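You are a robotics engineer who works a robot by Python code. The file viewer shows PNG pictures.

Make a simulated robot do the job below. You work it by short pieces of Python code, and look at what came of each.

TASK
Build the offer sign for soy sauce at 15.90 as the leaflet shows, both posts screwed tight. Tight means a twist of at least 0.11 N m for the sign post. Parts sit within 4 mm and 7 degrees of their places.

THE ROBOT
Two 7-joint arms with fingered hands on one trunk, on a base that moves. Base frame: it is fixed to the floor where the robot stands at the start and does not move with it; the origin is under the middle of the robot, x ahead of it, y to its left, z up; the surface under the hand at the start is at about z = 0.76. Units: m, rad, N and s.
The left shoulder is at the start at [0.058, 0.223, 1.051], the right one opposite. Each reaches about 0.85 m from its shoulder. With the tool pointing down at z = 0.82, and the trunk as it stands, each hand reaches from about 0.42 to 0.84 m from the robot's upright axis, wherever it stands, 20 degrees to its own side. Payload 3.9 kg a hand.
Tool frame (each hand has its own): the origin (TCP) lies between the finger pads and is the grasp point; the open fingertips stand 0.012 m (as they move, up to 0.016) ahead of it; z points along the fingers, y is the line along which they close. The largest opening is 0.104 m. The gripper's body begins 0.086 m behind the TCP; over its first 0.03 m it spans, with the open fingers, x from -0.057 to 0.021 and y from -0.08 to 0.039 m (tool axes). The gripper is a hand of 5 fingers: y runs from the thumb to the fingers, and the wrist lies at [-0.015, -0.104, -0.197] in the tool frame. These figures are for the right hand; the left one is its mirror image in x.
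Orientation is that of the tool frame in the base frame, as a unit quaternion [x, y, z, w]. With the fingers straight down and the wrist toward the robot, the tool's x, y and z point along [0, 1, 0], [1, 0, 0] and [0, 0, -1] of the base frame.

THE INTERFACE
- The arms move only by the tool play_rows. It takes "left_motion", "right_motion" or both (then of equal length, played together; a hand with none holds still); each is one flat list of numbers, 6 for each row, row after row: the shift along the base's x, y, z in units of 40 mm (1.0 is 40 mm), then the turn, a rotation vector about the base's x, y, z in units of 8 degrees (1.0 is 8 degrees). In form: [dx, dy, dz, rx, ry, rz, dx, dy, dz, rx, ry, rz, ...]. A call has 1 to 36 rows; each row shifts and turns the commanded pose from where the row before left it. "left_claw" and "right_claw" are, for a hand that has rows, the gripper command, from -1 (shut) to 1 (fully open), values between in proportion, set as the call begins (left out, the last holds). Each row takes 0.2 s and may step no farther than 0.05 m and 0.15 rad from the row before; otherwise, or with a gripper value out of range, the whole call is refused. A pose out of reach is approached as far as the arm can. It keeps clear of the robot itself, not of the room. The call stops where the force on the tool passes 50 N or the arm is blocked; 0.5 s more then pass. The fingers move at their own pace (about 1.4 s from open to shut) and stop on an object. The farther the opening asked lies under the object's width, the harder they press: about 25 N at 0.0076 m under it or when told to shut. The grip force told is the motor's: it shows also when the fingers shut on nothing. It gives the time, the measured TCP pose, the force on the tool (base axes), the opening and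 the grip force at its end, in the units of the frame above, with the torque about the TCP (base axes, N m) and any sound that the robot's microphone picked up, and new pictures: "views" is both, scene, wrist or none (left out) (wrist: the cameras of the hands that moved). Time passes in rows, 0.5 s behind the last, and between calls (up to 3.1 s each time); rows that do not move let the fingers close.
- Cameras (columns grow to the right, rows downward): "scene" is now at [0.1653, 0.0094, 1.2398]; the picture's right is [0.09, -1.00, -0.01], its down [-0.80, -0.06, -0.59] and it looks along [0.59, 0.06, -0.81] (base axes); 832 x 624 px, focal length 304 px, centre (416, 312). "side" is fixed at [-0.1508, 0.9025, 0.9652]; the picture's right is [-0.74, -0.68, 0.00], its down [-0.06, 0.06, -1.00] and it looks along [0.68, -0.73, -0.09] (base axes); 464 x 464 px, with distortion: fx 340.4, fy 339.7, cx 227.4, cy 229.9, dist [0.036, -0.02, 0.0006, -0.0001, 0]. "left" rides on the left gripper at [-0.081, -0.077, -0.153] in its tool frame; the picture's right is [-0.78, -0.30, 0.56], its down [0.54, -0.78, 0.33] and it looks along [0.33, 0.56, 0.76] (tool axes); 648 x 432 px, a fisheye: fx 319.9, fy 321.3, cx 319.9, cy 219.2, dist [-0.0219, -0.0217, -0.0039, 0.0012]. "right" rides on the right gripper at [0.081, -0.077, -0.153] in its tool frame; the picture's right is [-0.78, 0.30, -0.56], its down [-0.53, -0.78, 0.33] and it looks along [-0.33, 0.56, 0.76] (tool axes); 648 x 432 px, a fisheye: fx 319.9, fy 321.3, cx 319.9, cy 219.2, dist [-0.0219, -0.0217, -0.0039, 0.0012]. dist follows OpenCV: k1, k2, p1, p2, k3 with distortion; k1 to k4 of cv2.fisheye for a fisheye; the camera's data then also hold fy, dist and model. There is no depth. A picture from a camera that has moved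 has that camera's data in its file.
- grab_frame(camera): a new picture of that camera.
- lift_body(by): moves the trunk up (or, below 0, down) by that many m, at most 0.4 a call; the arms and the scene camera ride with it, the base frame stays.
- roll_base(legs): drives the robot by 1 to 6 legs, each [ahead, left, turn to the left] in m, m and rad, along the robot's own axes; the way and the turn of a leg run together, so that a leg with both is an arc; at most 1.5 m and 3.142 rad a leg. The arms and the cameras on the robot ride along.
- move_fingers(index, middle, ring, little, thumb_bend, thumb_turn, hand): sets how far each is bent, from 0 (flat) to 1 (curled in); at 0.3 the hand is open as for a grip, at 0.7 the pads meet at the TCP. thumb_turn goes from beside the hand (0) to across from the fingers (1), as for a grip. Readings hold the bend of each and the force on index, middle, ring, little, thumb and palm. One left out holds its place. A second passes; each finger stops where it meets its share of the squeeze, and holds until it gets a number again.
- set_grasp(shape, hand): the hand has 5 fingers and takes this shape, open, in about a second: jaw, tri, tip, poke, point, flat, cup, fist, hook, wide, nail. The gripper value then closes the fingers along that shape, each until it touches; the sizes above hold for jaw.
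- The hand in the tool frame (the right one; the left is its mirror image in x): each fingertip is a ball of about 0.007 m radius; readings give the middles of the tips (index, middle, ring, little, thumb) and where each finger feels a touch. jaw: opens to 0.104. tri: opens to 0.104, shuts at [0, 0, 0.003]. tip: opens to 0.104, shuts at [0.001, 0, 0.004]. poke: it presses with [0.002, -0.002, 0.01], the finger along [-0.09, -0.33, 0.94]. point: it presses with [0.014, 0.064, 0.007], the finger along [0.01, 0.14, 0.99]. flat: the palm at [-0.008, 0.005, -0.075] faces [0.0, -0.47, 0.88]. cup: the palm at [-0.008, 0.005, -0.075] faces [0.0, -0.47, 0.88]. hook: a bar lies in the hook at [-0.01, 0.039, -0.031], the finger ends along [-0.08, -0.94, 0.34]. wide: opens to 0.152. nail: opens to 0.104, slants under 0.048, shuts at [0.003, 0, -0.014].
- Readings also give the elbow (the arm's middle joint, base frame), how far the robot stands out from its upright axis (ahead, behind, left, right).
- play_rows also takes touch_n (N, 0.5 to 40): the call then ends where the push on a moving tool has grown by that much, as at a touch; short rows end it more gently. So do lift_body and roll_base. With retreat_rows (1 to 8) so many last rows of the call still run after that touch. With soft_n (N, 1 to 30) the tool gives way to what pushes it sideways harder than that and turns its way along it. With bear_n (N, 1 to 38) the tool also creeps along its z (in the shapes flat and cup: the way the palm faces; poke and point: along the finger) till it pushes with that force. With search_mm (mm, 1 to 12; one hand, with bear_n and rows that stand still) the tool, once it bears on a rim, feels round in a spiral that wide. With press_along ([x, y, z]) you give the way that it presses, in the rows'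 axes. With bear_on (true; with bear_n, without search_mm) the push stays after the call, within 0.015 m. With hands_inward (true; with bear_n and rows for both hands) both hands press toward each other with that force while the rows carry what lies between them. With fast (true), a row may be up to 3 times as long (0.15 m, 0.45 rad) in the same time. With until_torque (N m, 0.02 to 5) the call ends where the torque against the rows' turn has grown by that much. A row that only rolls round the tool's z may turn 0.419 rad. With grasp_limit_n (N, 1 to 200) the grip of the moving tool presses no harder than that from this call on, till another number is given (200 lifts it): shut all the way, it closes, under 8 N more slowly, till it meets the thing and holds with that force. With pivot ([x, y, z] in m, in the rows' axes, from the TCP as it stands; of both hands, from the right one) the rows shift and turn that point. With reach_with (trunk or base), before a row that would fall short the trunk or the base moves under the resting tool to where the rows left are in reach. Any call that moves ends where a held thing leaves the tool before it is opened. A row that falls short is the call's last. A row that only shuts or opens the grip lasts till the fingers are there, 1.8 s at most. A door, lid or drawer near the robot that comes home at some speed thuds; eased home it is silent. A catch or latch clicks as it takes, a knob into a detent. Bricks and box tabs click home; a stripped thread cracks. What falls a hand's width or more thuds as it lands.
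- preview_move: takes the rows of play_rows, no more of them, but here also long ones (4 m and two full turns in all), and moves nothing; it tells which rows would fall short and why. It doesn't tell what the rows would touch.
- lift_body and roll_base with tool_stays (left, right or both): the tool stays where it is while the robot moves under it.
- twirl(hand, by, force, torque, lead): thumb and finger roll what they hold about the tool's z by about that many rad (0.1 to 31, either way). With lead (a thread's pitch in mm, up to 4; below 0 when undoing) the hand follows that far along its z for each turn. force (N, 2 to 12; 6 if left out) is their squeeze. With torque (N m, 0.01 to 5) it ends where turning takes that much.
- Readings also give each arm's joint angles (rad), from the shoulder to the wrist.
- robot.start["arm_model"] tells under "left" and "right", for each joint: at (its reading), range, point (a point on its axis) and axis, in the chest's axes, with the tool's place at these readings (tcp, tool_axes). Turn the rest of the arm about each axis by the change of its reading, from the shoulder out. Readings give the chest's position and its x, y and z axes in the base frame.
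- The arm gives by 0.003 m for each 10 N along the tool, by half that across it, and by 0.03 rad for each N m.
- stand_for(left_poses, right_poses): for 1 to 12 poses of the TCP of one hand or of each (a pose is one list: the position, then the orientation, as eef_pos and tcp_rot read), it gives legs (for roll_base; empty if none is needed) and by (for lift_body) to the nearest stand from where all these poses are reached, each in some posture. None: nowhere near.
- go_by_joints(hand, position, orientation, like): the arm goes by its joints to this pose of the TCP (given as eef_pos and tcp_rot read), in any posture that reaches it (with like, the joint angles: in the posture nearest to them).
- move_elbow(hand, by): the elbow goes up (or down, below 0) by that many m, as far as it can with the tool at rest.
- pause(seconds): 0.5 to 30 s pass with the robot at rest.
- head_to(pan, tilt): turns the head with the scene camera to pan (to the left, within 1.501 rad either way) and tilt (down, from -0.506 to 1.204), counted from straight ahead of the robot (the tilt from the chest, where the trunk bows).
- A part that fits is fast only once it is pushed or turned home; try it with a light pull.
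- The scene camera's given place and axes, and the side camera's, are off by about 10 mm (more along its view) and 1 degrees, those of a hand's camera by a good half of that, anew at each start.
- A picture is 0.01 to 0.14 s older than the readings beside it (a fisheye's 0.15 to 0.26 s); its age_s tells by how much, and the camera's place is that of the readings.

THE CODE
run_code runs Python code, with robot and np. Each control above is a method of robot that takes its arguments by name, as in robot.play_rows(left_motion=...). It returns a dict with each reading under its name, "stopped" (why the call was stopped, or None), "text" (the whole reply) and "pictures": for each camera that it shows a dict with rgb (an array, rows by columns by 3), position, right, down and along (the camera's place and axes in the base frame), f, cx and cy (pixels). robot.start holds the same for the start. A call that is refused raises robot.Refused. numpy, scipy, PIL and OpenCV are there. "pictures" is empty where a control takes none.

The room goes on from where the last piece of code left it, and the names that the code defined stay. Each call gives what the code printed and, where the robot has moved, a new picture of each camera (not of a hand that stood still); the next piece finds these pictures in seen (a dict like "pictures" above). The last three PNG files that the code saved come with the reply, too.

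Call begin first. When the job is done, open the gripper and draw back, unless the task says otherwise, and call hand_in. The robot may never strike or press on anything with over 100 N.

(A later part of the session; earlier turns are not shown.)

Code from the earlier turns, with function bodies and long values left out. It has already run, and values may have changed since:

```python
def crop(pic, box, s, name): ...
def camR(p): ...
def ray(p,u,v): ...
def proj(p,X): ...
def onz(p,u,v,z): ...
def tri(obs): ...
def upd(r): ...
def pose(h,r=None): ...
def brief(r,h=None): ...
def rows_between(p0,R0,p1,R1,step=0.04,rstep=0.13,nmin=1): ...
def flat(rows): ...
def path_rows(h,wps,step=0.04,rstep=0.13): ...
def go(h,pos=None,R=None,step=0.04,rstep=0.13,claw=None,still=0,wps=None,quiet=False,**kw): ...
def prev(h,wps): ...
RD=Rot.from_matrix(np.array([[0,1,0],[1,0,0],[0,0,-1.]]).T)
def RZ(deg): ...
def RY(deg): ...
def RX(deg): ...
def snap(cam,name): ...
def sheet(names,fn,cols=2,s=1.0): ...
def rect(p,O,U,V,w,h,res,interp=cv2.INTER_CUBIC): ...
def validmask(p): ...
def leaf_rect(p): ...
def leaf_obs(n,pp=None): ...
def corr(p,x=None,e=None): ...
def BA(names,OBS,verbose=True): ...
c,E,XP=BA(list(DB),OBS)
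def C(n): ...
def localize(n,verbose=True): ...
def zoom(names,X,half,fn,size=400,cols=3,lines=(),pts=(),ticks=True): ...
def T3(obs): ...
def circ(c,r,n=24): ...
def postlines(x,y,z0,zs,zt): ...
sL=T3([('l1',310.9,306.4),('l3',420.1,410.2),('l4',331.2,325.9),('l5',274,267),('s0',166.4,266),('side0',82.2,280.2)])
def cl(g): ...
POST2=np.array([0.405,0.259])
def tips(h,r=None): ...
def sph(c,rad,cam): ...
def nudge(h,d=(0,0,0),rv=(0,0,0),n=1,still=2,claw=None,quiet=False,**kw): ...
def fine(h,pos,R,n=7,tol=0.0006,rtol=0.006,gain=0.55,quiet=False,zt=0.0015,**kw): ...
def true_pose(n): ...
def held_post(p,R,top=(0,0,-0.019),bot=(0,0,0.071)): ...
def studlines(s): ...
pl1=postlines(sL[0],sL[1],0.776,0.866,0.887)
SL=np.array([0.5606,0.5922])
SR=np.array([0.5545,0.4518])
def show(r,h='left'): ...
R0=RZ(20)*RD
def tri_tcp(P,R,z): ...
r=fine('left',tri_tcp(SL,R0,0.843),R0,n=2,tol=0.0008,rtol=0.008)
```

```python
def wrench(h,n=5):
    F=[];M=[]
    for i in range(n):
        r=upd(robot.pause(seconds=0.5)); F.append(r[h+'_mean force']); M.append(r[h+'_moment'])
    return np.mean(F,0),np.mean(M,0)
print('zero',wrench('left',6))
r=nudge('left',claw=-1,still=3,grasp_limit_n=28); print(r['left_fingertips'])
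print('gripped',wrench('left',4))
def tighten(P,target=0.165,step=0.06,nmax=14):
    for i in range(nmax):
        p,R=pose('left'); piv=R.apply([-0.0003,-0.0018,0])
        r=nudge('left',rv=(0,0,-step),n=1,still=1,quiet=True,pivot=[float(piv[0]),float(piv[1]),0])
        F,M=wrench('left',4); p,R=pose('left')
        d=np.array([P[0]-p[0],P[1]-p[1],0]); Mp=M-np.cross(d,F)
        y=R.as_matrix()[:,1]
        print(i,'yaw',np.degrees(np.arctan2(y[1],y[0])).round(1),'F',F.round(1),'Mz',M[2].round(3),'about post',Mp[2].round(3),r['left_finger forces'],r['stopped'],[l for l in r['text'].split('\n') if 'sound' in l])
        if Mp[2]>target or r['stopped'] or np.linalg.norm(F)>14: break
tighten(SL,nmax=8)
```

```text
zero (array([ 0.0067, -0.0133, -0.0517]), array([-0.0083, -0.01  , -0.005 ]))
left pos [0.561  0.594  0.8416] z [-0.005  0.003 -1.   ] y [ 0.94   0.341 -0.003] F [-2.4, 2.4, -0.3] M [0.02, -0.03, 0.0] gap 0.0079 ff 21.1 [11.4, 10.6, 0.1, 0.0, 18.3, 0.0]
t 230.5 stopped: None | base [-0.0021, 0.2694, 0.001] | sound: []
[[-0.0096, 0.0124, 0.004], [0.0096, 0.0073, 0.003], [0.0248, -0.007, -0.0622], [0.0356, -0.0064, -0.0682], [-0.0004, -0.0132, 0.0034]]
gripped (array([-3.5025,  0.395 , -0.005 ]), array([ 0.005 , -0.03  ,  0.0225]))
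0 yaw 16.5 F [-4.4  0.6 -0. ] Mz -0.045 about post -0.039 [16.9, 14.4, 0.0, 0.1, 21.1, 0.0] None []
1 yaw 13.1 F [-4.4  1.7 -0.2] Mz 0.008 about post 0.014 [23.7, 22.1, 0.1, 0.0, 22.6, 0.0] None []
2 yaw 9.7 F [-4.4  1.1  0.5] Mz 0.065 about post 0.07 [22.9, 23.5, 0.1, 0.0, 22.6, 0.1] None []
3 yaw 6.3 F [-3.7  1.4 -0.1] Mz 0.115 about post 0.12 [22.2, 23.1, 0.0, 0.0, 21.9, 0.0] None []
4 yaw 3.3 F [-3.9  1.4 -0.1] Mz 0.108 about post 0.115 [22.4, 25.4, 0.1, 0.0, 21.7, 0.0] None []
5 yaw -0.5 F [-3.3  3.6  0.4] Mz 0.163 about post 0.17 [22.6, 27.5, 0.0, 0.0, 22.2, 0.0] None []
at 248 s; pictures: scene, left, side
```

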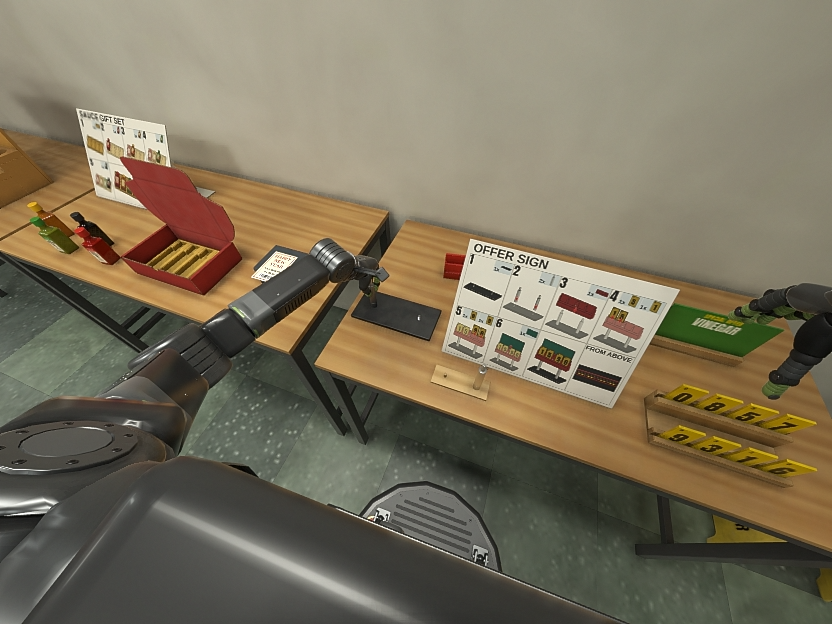

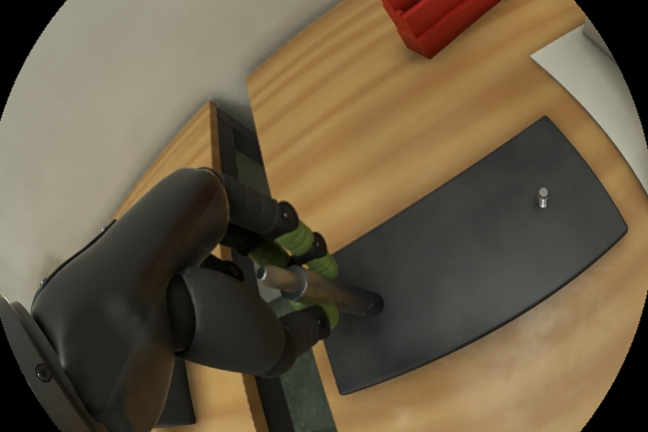

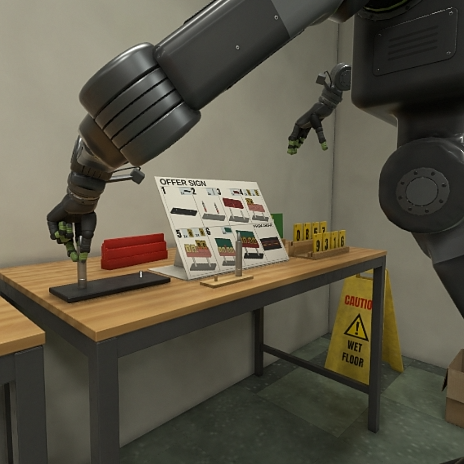

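```python
print(wrench('left',12))
r=nudge('left',claw=cl(0.045),still=3)
print(wrench('left',4))
r=go('left',[SL[0],SL[1],0.93],RD,step=0.02,still=2)
r=go('left',wps=[([0.45,0.52,0.93],RD),([0.405,0.40,0.93],RD),([*POST2,0.92],RD)],step=0.03,still=3)
snap('left','l11'); localize('l11'); snap('side','sd3')
zoom(['l11','l8','sd3'],[*POST2,0.83],0.07,'b.png',size=600,cols=3,lines=postlines(*POST2,0.766,0.856,0.877))
```

```text
(array([-2.3258,  3.7833,  0.2625]), array([ 0.0342, -0.0542,  0.1367]))
left pos [0.5667 0.5975 0.8436] z [ 0.024 -0.004 -1.   ] y [1.    0.003 0.024] F [0.1, 0.5, -0.4] M [0.02, 0.0, 0.01] gap 0.0436 ff 0.1 [0.0, 0.1, 0.0, 0.0, 0.1, 0.0]
t 258.1 stopped: None | base [-0.0021, 0.2694, 0.001] | sound: []
(array([ 0.085,  0.065, -0.065]), array([-0.0125,  0.0025,  0.0025]))
left pos [0.5559 0.5866 0.9261] z [-0.025  0.003 -1.   ] y [ 1.    -0.017 -0.025] F [0.6, -0.1, -0.3] M [-0.03, -0.02, -0.02] gap 0.0434 ff 0.0 [0.0, 0.0, 0.0, 0.0, 0.1, 0.0]
t 261.6 stopped: None | base [-0.0021, 0.2694, 0.001] | sound: []
left pos [0.4048 0.2596 0.9218] z [-0.003  0.008 -1.   ] y [ 1.     0.004 -0.003] F [0.2, -0.5, 0.5] M [0.02, -0.01, 0.03] gap 0.0434 ff 0.1 [0.1, 0.0, 0.1, 0.1, 0.1, 0.0]
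t 265.3 stopped: None | base [-0.0021, 0.2694, 0.001] | sound: []
l11 37 e [ 1.2 -0.8 -0.7  2.1  0.4  1.2] rms 0.08
at 265 s; pictures: scene, left, side, b.png
```

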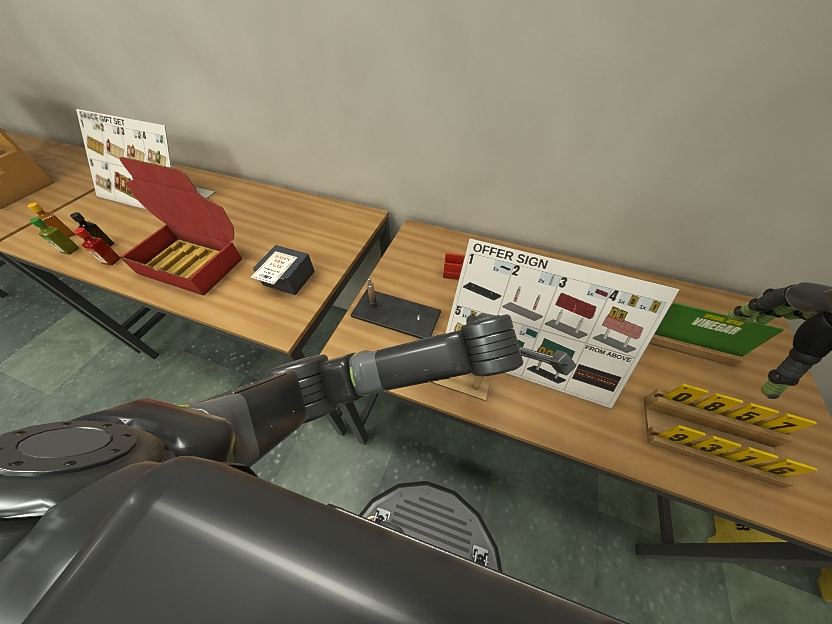

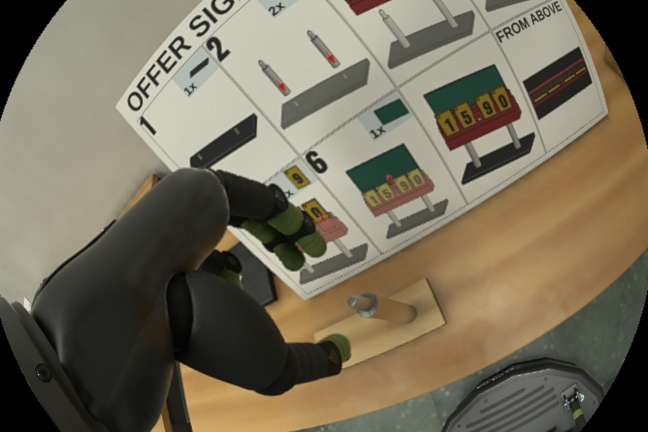

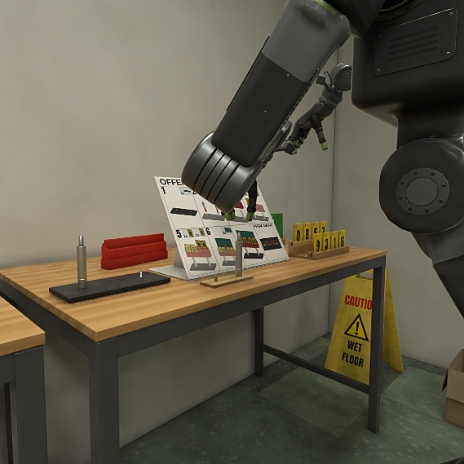

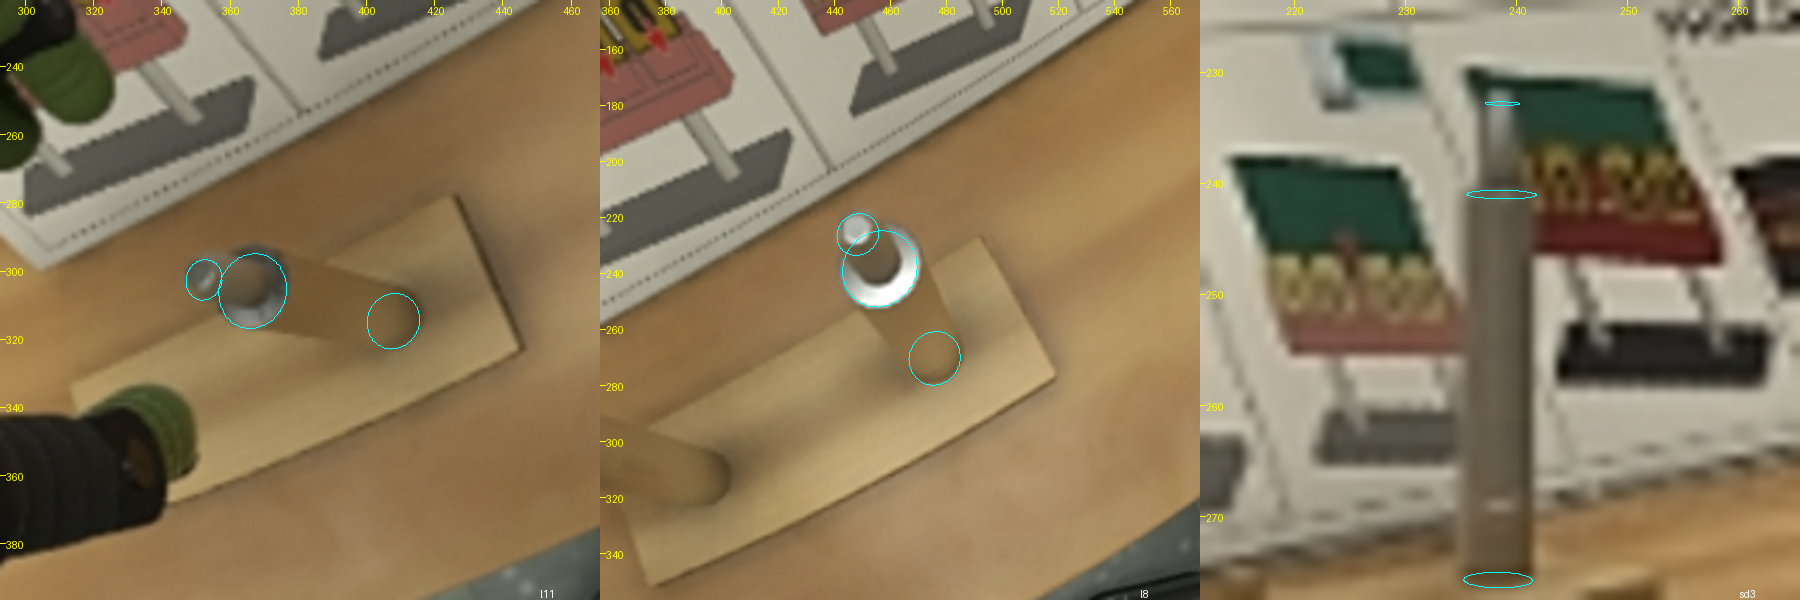

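```python
POST2=np.array([0.4058,0.2591])
G=tri_tcp(POST2,RD,0.838)
r=go('left',[G[0],G[1],0.89],RD,claw=cl(0.045),still=2,step=0.02)
r=go('left',G,RD,step=0.006,touch_n=3,still=2)
for k in range(3):
    snap('left','t'); E.pop('t',None); localize('t'); p,R=true_pose('t'); e=G-p; rv=(RD*R.inv()).as_rotvec(); print('true err',(e*1000).round(1),(rv*1000).round(1))
    if np.abs(e[:2]).max()<0.0006 and abs(e[2])<0.002: break
    r=nudge('left',e*0.7,rv*0.5,still=3,quiet=True)
snap('left','t'); E.pop('t',None); localize('t'); print(true_pose('t')[0],G)
snap('side','t2')
zoom(['t','t2'],[*POST2,0.83],0.06,'b.png',size=650,cols=2,lines=held_post(*true_pose('t'),top=(0,-0.0018,-0.018),bot=(0,-0.0018,0.072)))
```

```text
left pos [0.4078 0.2594 0.8916] z [-0.    -0.008 -1.   ] y [ 1.    -0.007  0.   ] F [0.5, -0.3, 0.1] M [0.0, 0.0, -0.03] gap 0.0434 ff 0.2 [0.0, 0.1, 0.1, 0.1, 0.0, 0.0]
t 266.3 stopped: None | base [-0.0021, 0.2694, 0.001] | sound: []
left pos [0.4078 0.2587 0.8369] z [ 0.004  0.001 -1.   ] y [1.    0.003 0.004] F [-0.5, 0.3, 0.6] M [-0.01, 0.0, -0.03] gap 0.0434 ff 0.1 [0.0, 0.0, 0.0, 0.0, 0.0, 0.0]
t 269.0 stopped: None | base [-0.0021, 0.2694, 0.001] | sound: []
t 25 e [ 1.  -0.4 -0.   0.   0.5  0.5] rms 0.08
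true err [-1.1  1.1  1.2] [-1.5  3.8 -3.3]
t 25 e [ 0.3  0.7 -0.3  0.3  0.1  1.8] rms 0.1
true err [-0.4 -1.   1.1] [-1.7  4.2 -4.7]
t 25 e [ 0.   0.8 -0.4 -0.1  2.5  1.5] rms 0.08
true err [ 0.4 -1.   1.2] [-1.3 -9.6 -4.4]
t 25 e [-0.3 -0.5 -0.3 -0.6  1.5  1. ] rms 0.09
[0.408  0.2587 0.8395] [0.4076 0.2594 0.838 ]
at 272 s; pictures: scene, left, side, b.png
```

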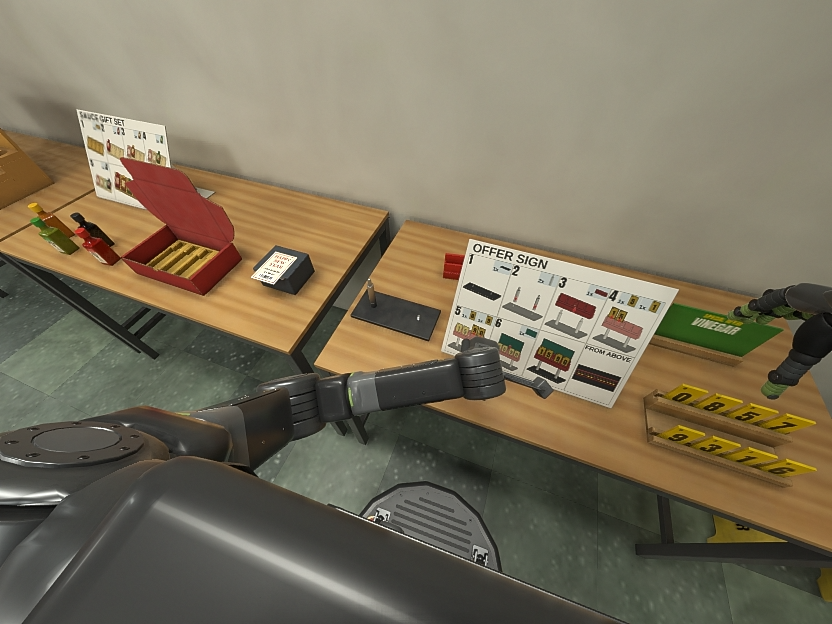

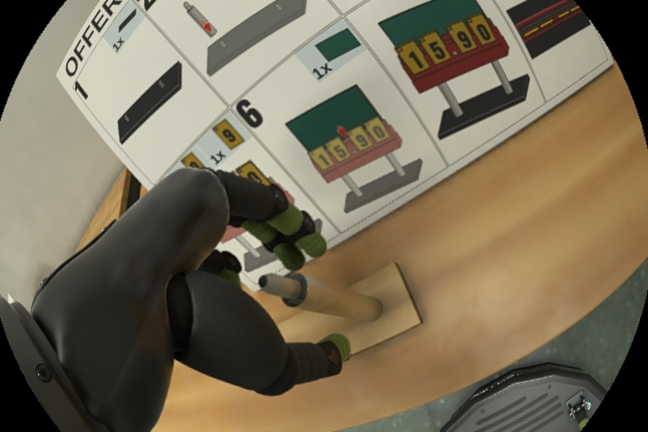

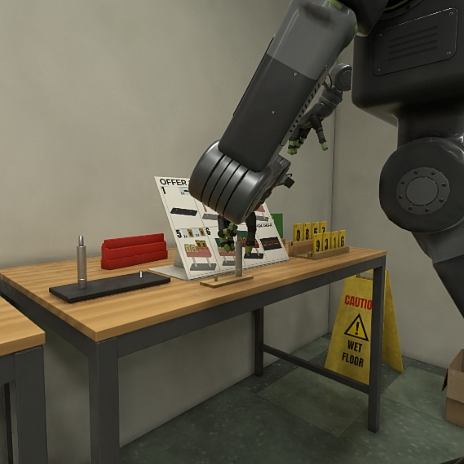

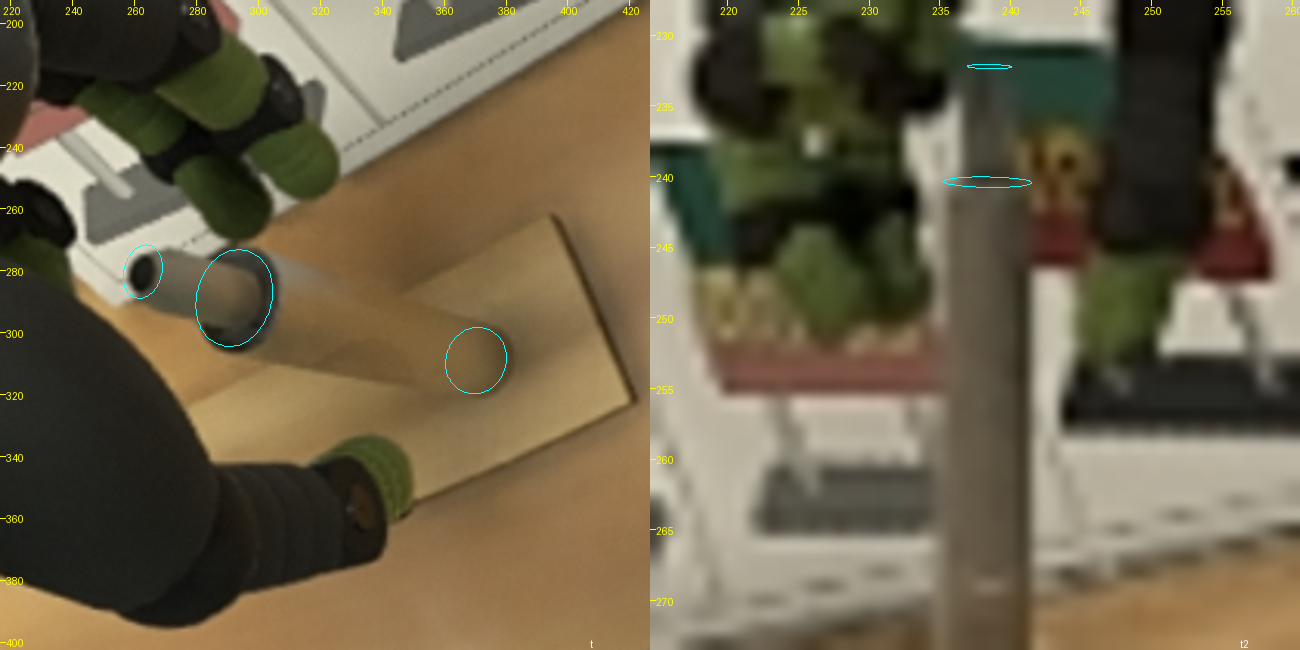

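```python
r=nudge('left',claw=-1,still=4,grasp_limit_n=12); print(r['left_fingertips'],r.get('left_touch'))
ok=min(r['left_finger forces'][0],r['left_finger forces'][1])>2
if ok:
  for i in range(3):
    r=nudge('left',(0,0,0.009),n=3,still=2,quiet=True,touch_n=5)
    print(r['left_eef_pos'],r.get('left_mean force'),r['left_finger_gap'],r['left_finger forces'],r['stopped'])
    if r['stopped'] or abs(r['left_mean force'][2])>3: ok=False; break
if ok:
    G=tri_tcp(SR,RD,0.875)
    r=go('left',wps=[([0.407,0.262,0.90],RD),([0.42,0.43,0.90],RD),([G[0],G[1],0.895],RD),(G,RD)],step=0.02,still=3)
snap('left','t'); snap('side','t2'); snap('scene','t3'); E.pop('t',None); localize('t'); localize('t3'); print(true_pose('t')[0])
zoom(['t','t2','t3'],[SR[0],SR[1],0.84],0.07,'a.png',size=600,cols=3,lines=postlines(*SR,0.8015,0.8915,0.9125)+studlines(SR))
```

```text
left pos [0.4086 0.2592 0.8396] z [ 0.004  0.001 -1.   ] y [ 1.    -0.006  0.004] F [0.0, 0.3, 0.1] M [-0.01, 0.02, 0.01] gap 0.0093 ff 12.2 [6.2, 6.5, 0.0, 0.0, 11.4, 0.1]
t 274.1 stopped: None | base [-0.0021, 0.2694, 0.001] | sound: []
[[-0.0094, 0.0112, 0.0043], [0.0073, 0.0107, 0.0039], [0.025, -0.0055, -0.064], [0.0371, -0.007, -0.0693], [-0.0003, -0.0145, 0.003]] [[-0.006, 0.0067, 0.004], [0.0055, 0.0066, 0.0038], None, None, [0.001, -0.0094, 0.0031]]
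[0.407, 0.2588, 0.849] [-0.26, -0.26, -0.47] 0.0093 [6.3, 6.5, 0.0, 0.0, 11.3, 0.0] None
[0.407, 0.2583, 0.8583] [-0.05, -0.35, -0.64] 0.0093 [6.3, 6.6, 0.1, 0.0, 11.4, 0.1] None
[0.4075, 0.2575, 0.8671] [0.54, 0.01, -0.53] 0.0093 [6.2, 6.4, 0.0, 0.0, 11.5, 0.0] None
left pos [0.5561 0.4516 0.8744] z [-0.003 -0.006 -1.   ] y [ 1.     0.003 -0.003] F [0.4, 0.0, -0.1] M [0.01, 0.01, 0.0] gap 0.0092 ff 12.2 [6.5, 6.3, 0.0, 0.1, 11.1, 0.0]
t 282.7 stopped: None | base [-0.0021, 0.2694, 0.001] | sound: []
t 8 e [ 1.4  0.6 -0.3  0.3  0.4  0.8] rms 0.09
t3 69 e [-0.7  0.6 -0.3  0.3  0.3  0.4] rms 0.04
[0.5574 0.4523 0.8741]
at 283 s; pictures: scene, left, side, a.png
```

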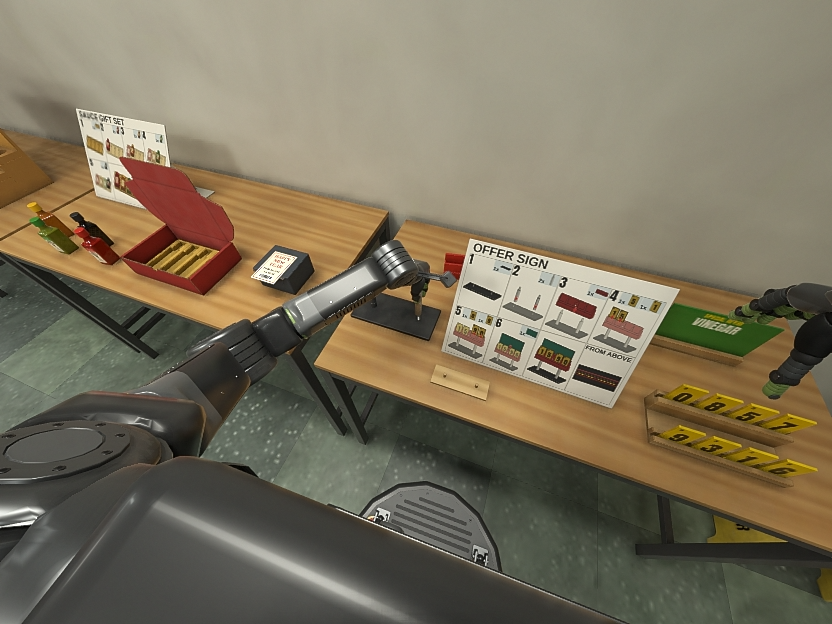

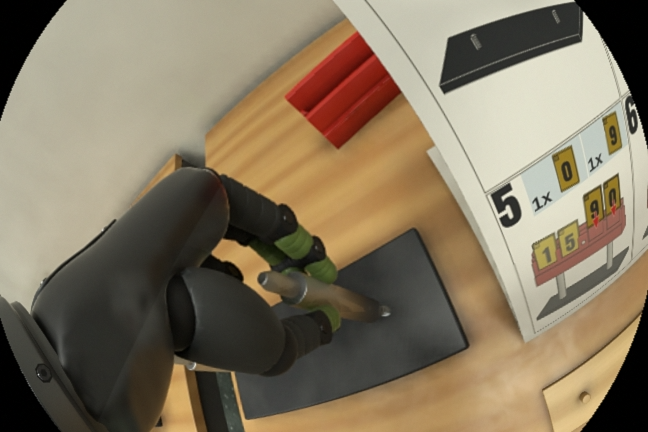

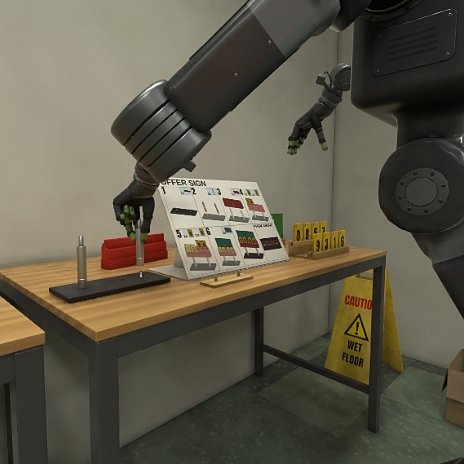

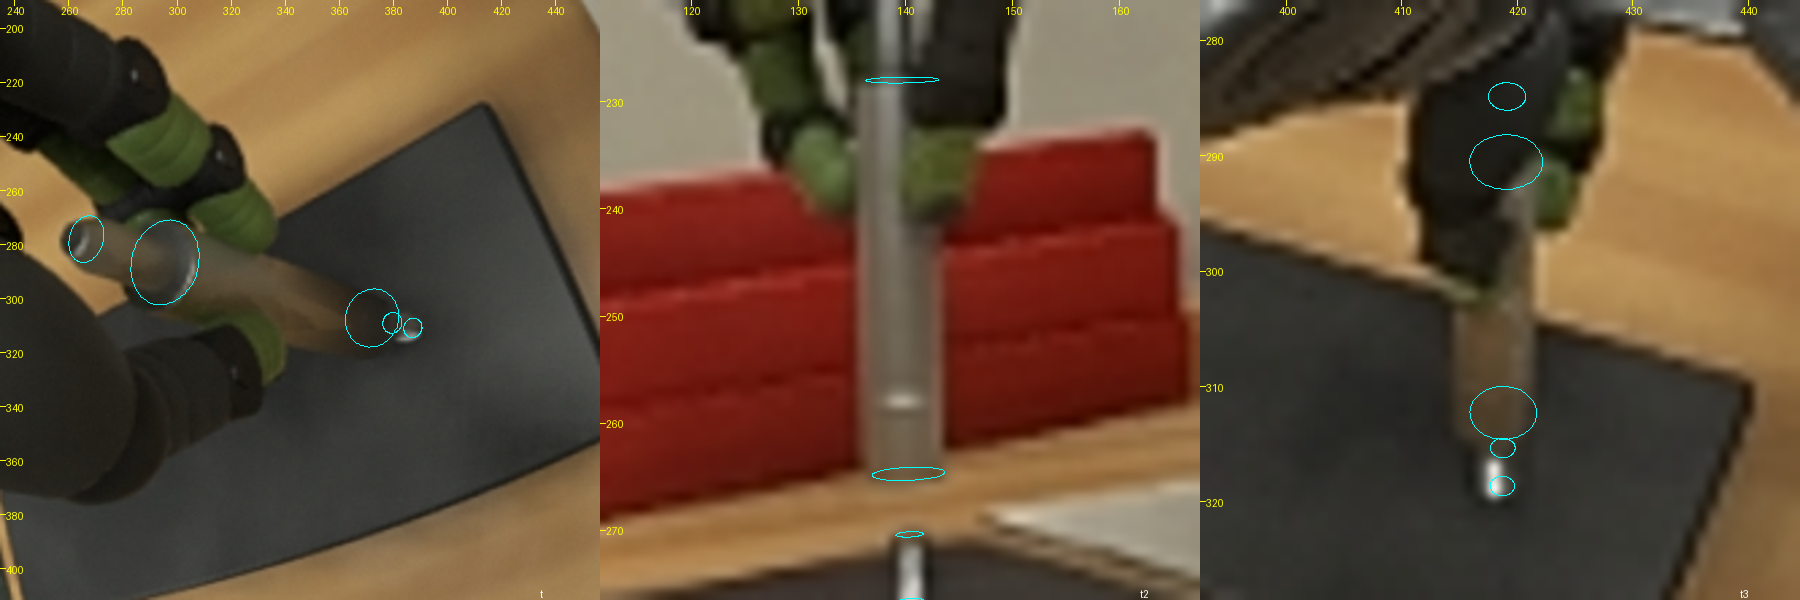

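```python
r=nudge('left',(-0.0002,-0.0017,-0.006),n=2)
r=nudge('left',claw=-1,still=2,grasp_limit_n=18,quiet=True)
r=nudge('left',(0,0,-0.024),n=14,touch_n=2.5,still=0)
snap('left','t'); snap('side','t2'); localize('t')
zoom(['t','t2'],[SR[0],SR[1],0.81],0.06,'b.png',size=650,cols=2,lines=studlines(SR))
```

```text
left pos [0.5559 0.4527 0.8681] z [-0.003 -0.006 -1.   ] y [ 1.     0.003 -0.003] F [-0.2, -0.5, -0.6] M [0.01, 0.02, -0.01] gap 0.0092 ff 12.4 [6.4, 6.3, 0.1, 0.1, 11.1, 0.0]
t 283.6 stopped: None | base [-0.0021, 0.2694, 0.001] | sound: []
left pos [0.5542 0.4512 0.8609] z [-0.003 -0.006 -1.   ] y [ 1.     0.003 -0.003] F [0.5, -0.2, 0.6] M [0.01, 0.0, 0.01] gap 0.0078 ff 17.9 [9.6, 9.6, 0.0, 0.0, 16.5, 0.1]
t 286.3 stopped: stopped in row 7 (left hand): the force on the tool changed by as much as was asked; the commanded pose now lies on the row's line, as far along as the tool got | base [-0.0021, 0.2694, 0.001] | sound: []
t 7 e [-0.6  0.2 -0.1  3.   0.7  0.7] rms 0.14
at 286 s; pictures: scene, left, side, b.png
```

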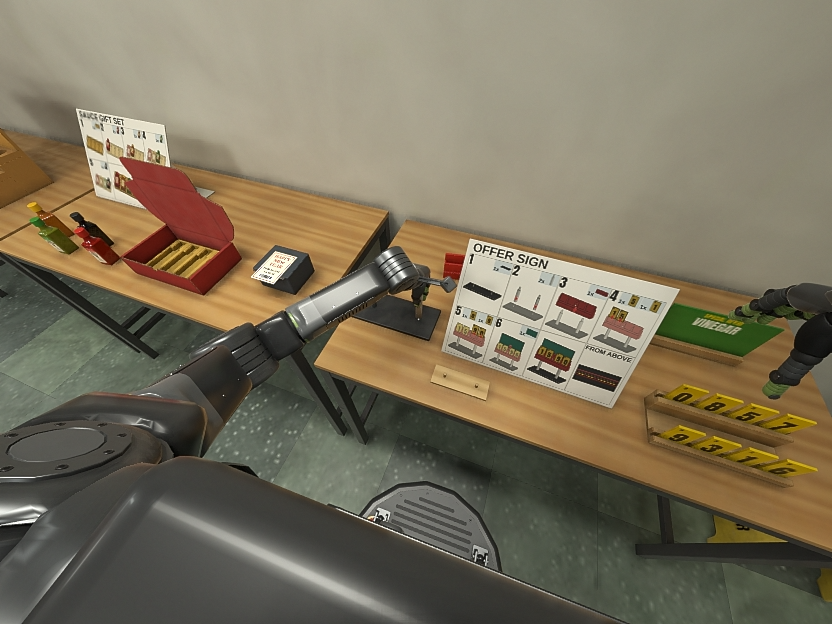

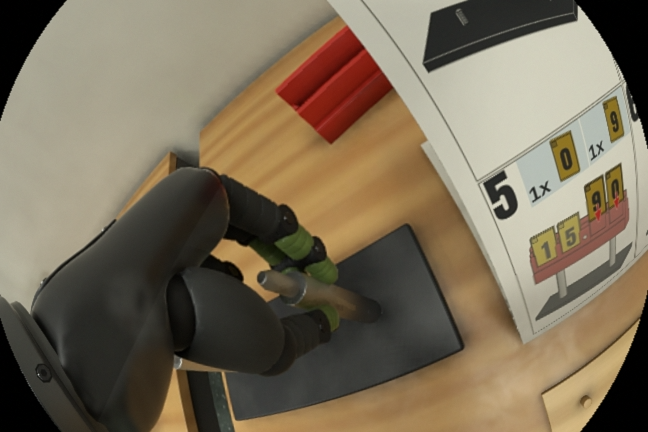

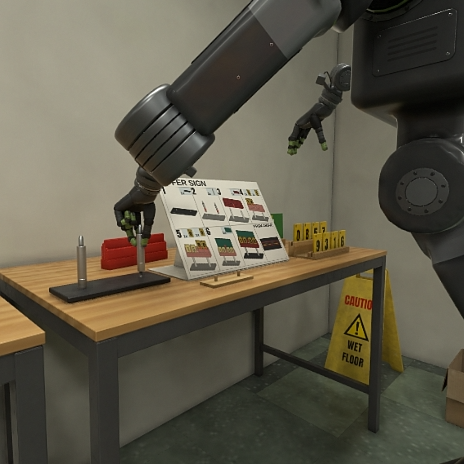

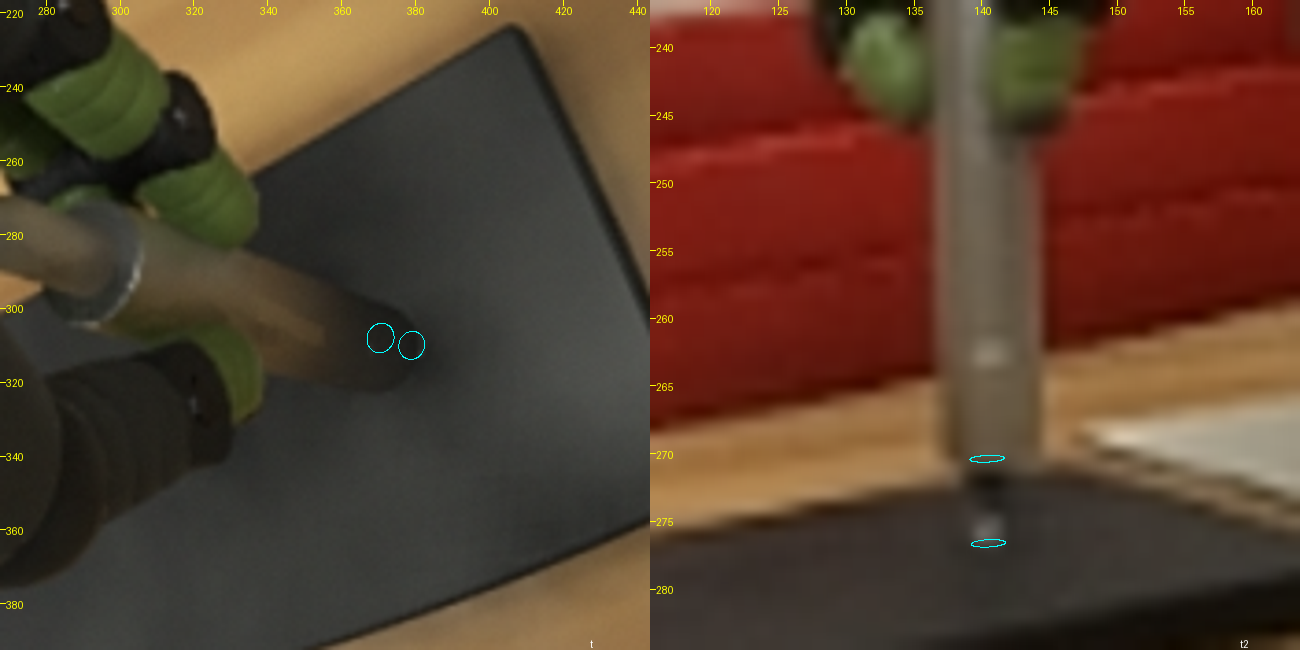

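```python
r=nudge('left',(0.0012,-0.0003,0.0005),still=2)
r=nudge('left',still=3,bear_n=6,search_mm=4,press_along=[0,0,-1])
snap('left','t'); snap('side','t2'); localize('t')
zoom(['t','t2'],[SR[0],SR[1],0.82],0.07,'b.png',size=650,cols=2,lines=postlines(*SR,0.776,0.866,0.887))
```

```text
left pos [0.5565 0.451  0.8613] z [-0.006 -0.006 -1.   ] y [ 1.     0.003 -0.006] F [-0.2, -0.3, -0.5] M [0.04, 0.01, 0.02] gap 0.0078 ff 17.5 [9.7, 9.3, 0.0, 0.0, 16.5, 0.0]
t 286.9 stopped: None | base [-0.0021, 0.2694, 0.001] | sound: []
left pos [0.5565 0.4512 0.8497] z [ 0.003 -0.003 -1.   ] y [1.    0.003 0.003] F [-3.9, -0.3, 2.7] M [0.04, 0.01, 0.03] gap 0.0083 ff 17.9 [10.0, 10.0, 0.0, 0.1, 19.2, 0.0]
t 291.0 stopped: stopped in row 4 (left hand): it sank and bears again, or is held from two sides; the commanded pose is now the measured one | base [-0.0021, 0.2694, 0.001] | sound: []
t 6 e [-0.2 -1.  -0.2 -1.1  0.8  0.3] rms 0.09
at 291 s; pictures: scene, left, side, b.png
```

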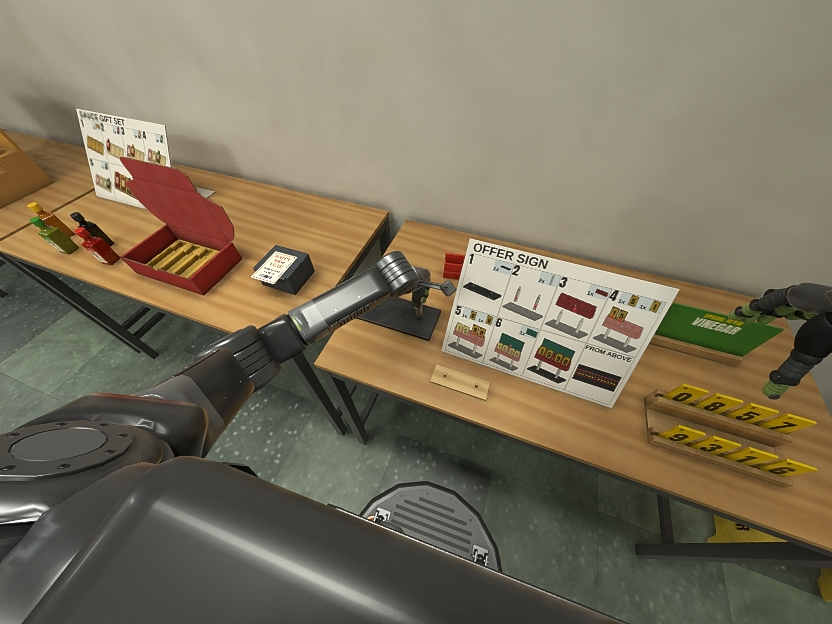

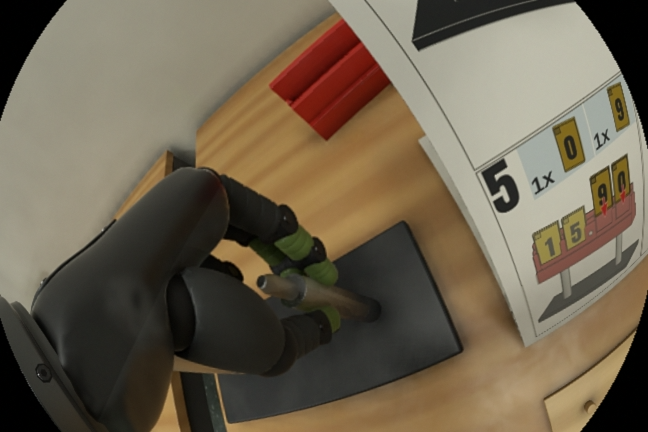

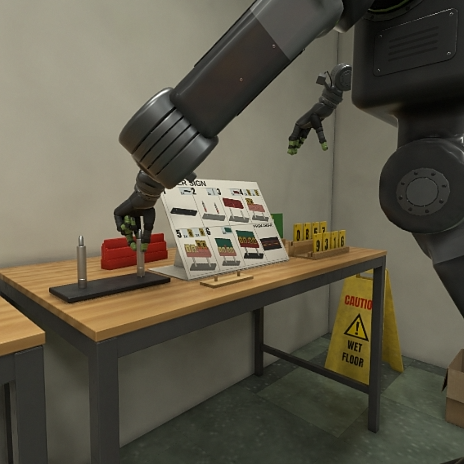

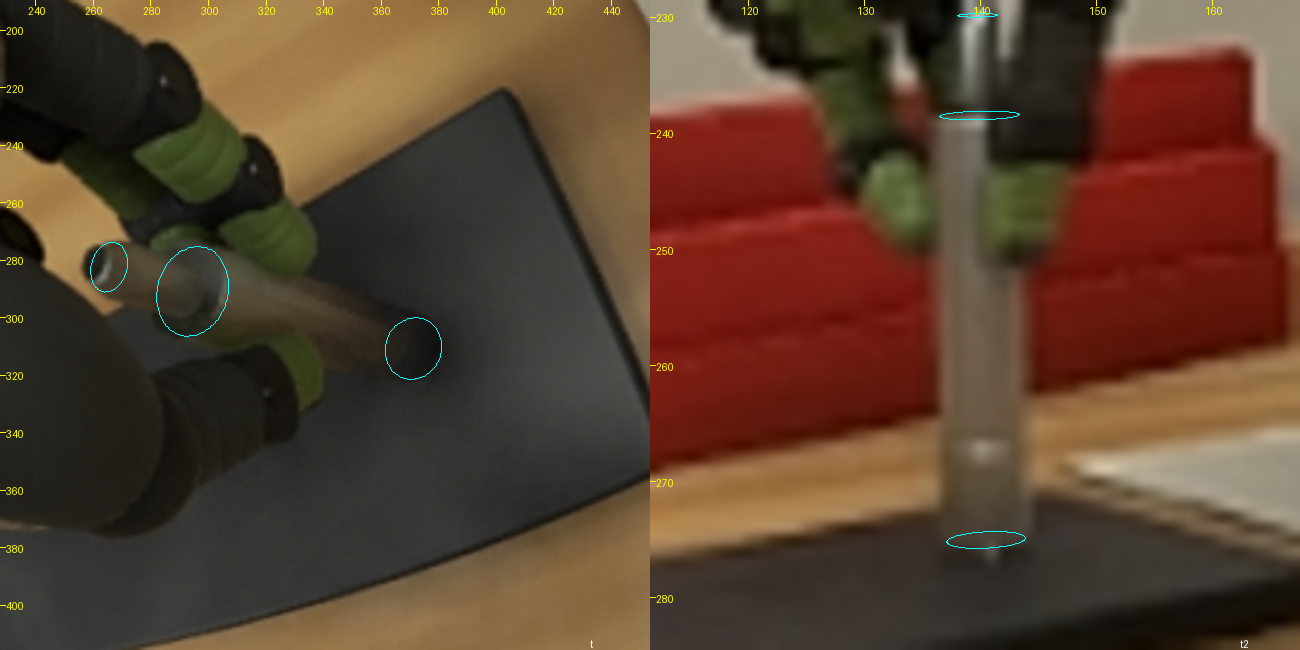

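```python
r=nudge('left',(0,0,0),(0,0,-0.7),n=7,still=2,pivot=[-0.002,0.0005,0],bear_n=4,press_along=[0,0,-1],until_torque=0.12)
r=nudge('left',claw=cl(0.045),still=3)
r=nudge('left',(0,0,0.07),n=4,still=1)
r=upd(robot.set_grasp(shape='tip',hand='left'))
R1=RZ(-20)*RD
def tip_tcp(P,R,z): 
    o=R.apply([0,-0.0008,0]); return np.array([P[0]-o[0],P[1]-o[1],z])
SR=np.array([0.5543,0.4521])
r=go('left',tip_tcp(SR,R1,0.905),R1,claw=cl(0.036),step=0.02,still=3)
r=go('left',tip_tcp(SR,R1,0.863),R1,step=0.005,touch_n=3,still=2)
r=fine('left',tip_tcp(SR,R1,0.862),R1,n=3,tol=0.0008,rtol=0.008)
snap('left','t'); snap('side','t2'); E.pop('t',None)
zoom(['t','t2'],[SR[0],SR[1],0.85],0.05,'b.png',size=650,cols=2,lines=held_post(*pose('left'),top=(0,-0.001,-0.004),bot=(0,-0.001,0.086)))
```

```text
left pos [0.5563 0.4513 0.8496] z [ 0.003 -0.005 -1.   ] y [ 0.765 -0.643  0.005] F [-3.4, 0.6, 2.3] M [0.03, 0.02, 0.07] gap 0.008 ff 17.9 [8.1, 8.5, 0.0, 0.0, 17.9, 0.0]
t 292.9 stopped: None | base [-0.0021, 0.2694, 0.001] | sound: []
left pos [0.5575 0.4492 0.8483] z [ 0.002 -0.004 -1.   ] y [ 0.765 -0.644  0.004] F [-0.1, -0.3, -1.1] M [0.0, 0.0, 0.02] gap 0.0451 ff 0.2 [0.0, 0.0, 0.1, 0.0, 0.0, 0.0]
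t 294.9 stopped: None | base [-0.0021, 0.2694, 0.001] | sound: []
left pos [0.5575 0.4492 0.9173] z [ 0.002 -0.004 -1.   ] y [ 0.765 -0.644  0.004] F [1.0, -0.9, -0.3] M [0.0, 0.01, -0.02] gap 0.0451 ff 0.0 [0.0, 0.1, 0.0, 0.0, 0.0, 0.0]
t 296.4 stopped: None | base [-0.0021, 0.2694, 0.001] | sound: []
left pos [0.5545 0.4523 0.9051] z [-0.001 -0.006 -1.   ] y [ 0.941 -0.339  0.001] F [-0.5, 0.2, 0.4] M [0.01, -0.01, 0.02] gap 0.0335 ff 0.0 [0.1, 0.0, 0.0, 0.1, 0.0, 0.0]
t 299.1 stopped: None | base [-0.0021, 0.2694, 0.001] | sound: []
left pos [0.5557 0.4512 0.8634] z [-0.004  0.002 -1.   ] y [ 0.941 -0.339 -0.004] F [-0.2, -0.9, -0.3] M [0.03, 0.03, 0.0] gap 0.0354 ff 0.1 [0.0, 0.0, 0.1, 0.0, 0.0, 0.1]
t 301.6 stopped: None | base [-0.0021, 0.2694, 0.001] | sound: []
  err [-0.6  0.6 -1.4] [-2.1 -3.9 -3.7]
left pos [0.5557 0.4512 0.8634] z [-0.004  0.002 -1.   ] y [ 0.941 -0.339 -0.004] F [-0.2, -0.9, -0.3] M [0.03, 0.03, 0.0] gap 0.0354 ff 0.1 [0.0, 0.0, 0.1, 0.0, 0.0, 0.1]
t 301.6 stopped: None | base [-0.0021, 0.2694, 0.001] | sound: []
at 302 s; pictures: scene, left, side, b.png
```

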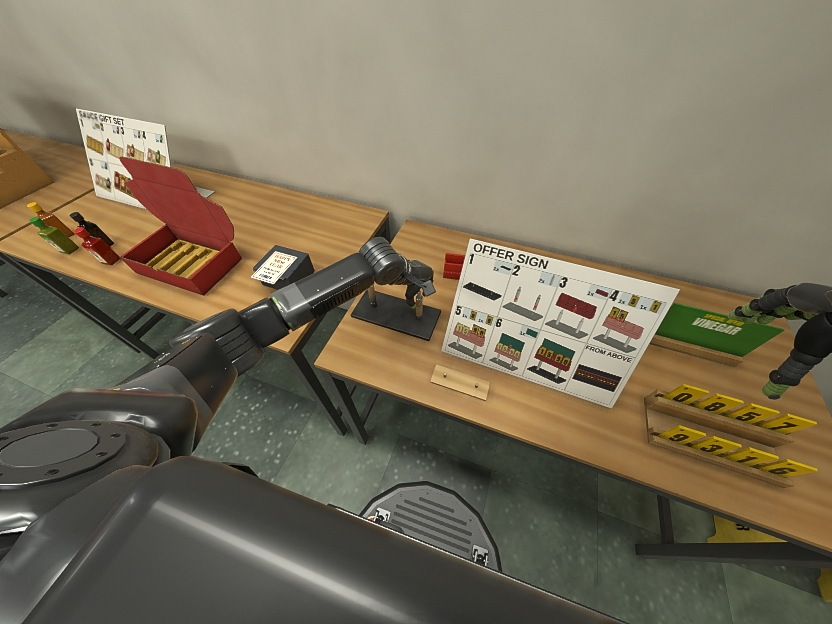

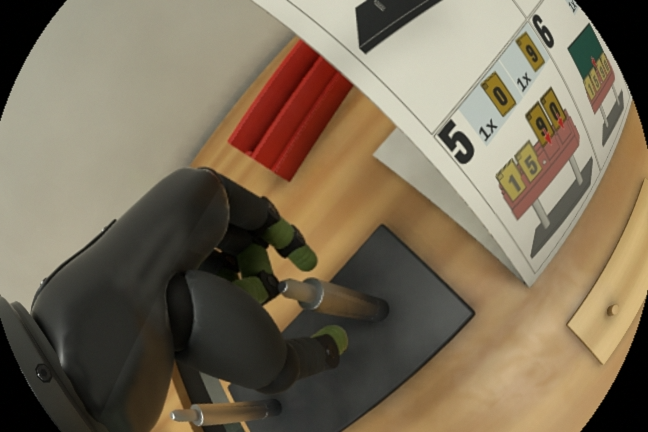

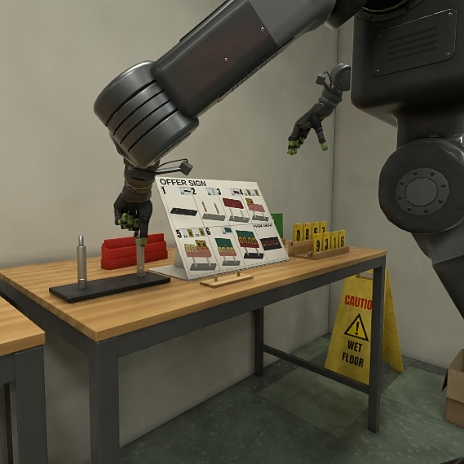

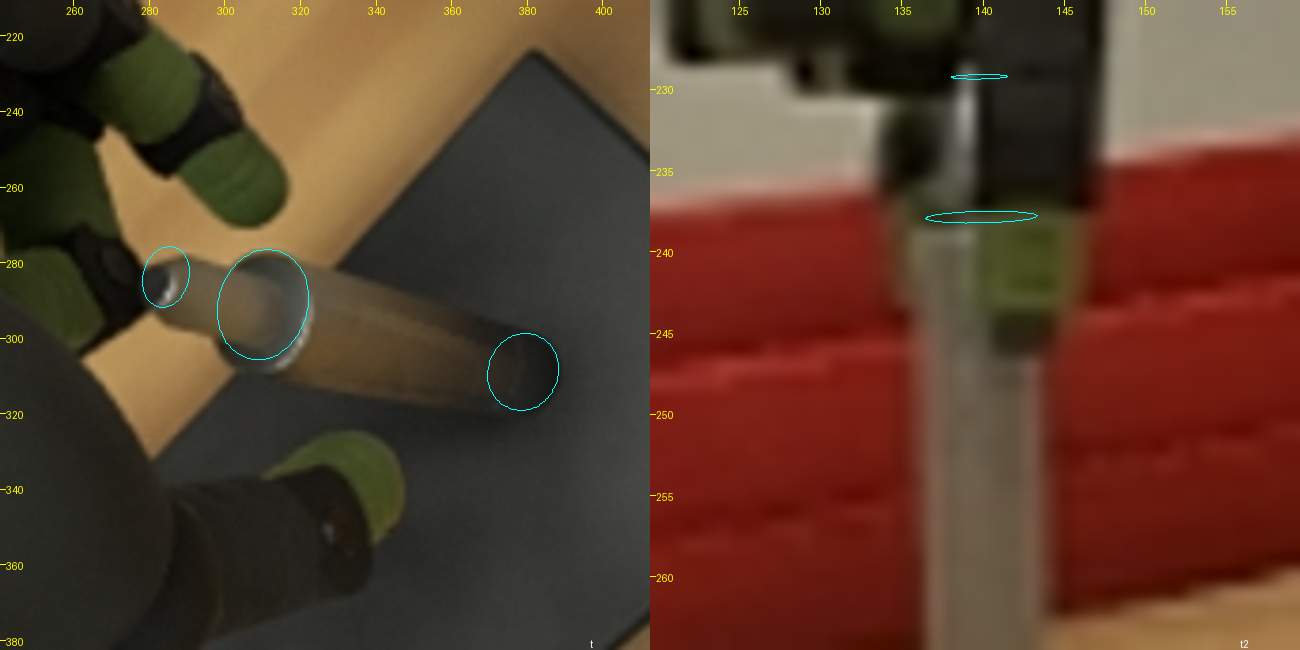

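```python
r=nudge('left',(-0.0006,0.0010,-0.0015))
r=upd(robot.twirl(hand='left',by=15,force=6,lead=1.0)); show(r)
snap('left','t'); snap('side','t2'); E.pop('t',None)
zoom(['t','t2'],[SR[0],SR[1],0.83],0.07,'b.png',size=650,cols=2,lines=postlines(*SR,0.772,0.862,0.883))
```

```text
left pos [0.5549 0.4524 0.8619] z [-0.004  0.002 -1.   ] y [ 0.941 -0.339 -0.004] F [0.3, 1.0, 0.0] M [0.0, 0.0, -0.01] gap 0.0354 ff 0.0 [0.0, 0.1, 0.0, 0.0, 0.1, 0.1]
t 302.3 stopped: None | base [-0.0021, 0.2694, 0.001] | sound: []
time_s: 352.9
left_eef_pos: [0.5555, 0.4527, 0.8602]
left_tcp_rot: [0.818, 0.575, -0.001, -0.002]
left_contact_force: [-0.6, -0.2, -0.6]
left_mean force: [0.97, -0.02, -0.15]
left_moment: [0.0, 0.01, 0.02]
left_finger_gap: 0.0221
left_finger_force: 0.0
left_finger forces: [0.0, 0.1, 0.0, 0.0, 0.1, 0.0]
left_fingertips: [[-0.0004, 0.0192, 0.0044], [0.008, -0.0027, -0.0514], [0.0255, -0.0069, -0.0589], [0.0372, -0.0073, -0.0656], [-0.0006, -0.0177, 0.0027]]
left_joint angles: [0.724, 0.59, -0.887, 1.457, 0.695, -0.981, 0.326]
robot x, y, heading: [-0.0021, 0.2694, 0.001]
fingers rolled: 15.01
strokes: 24 
stopped: None
at 353 s; pictures: scene, left, side, b.png
```

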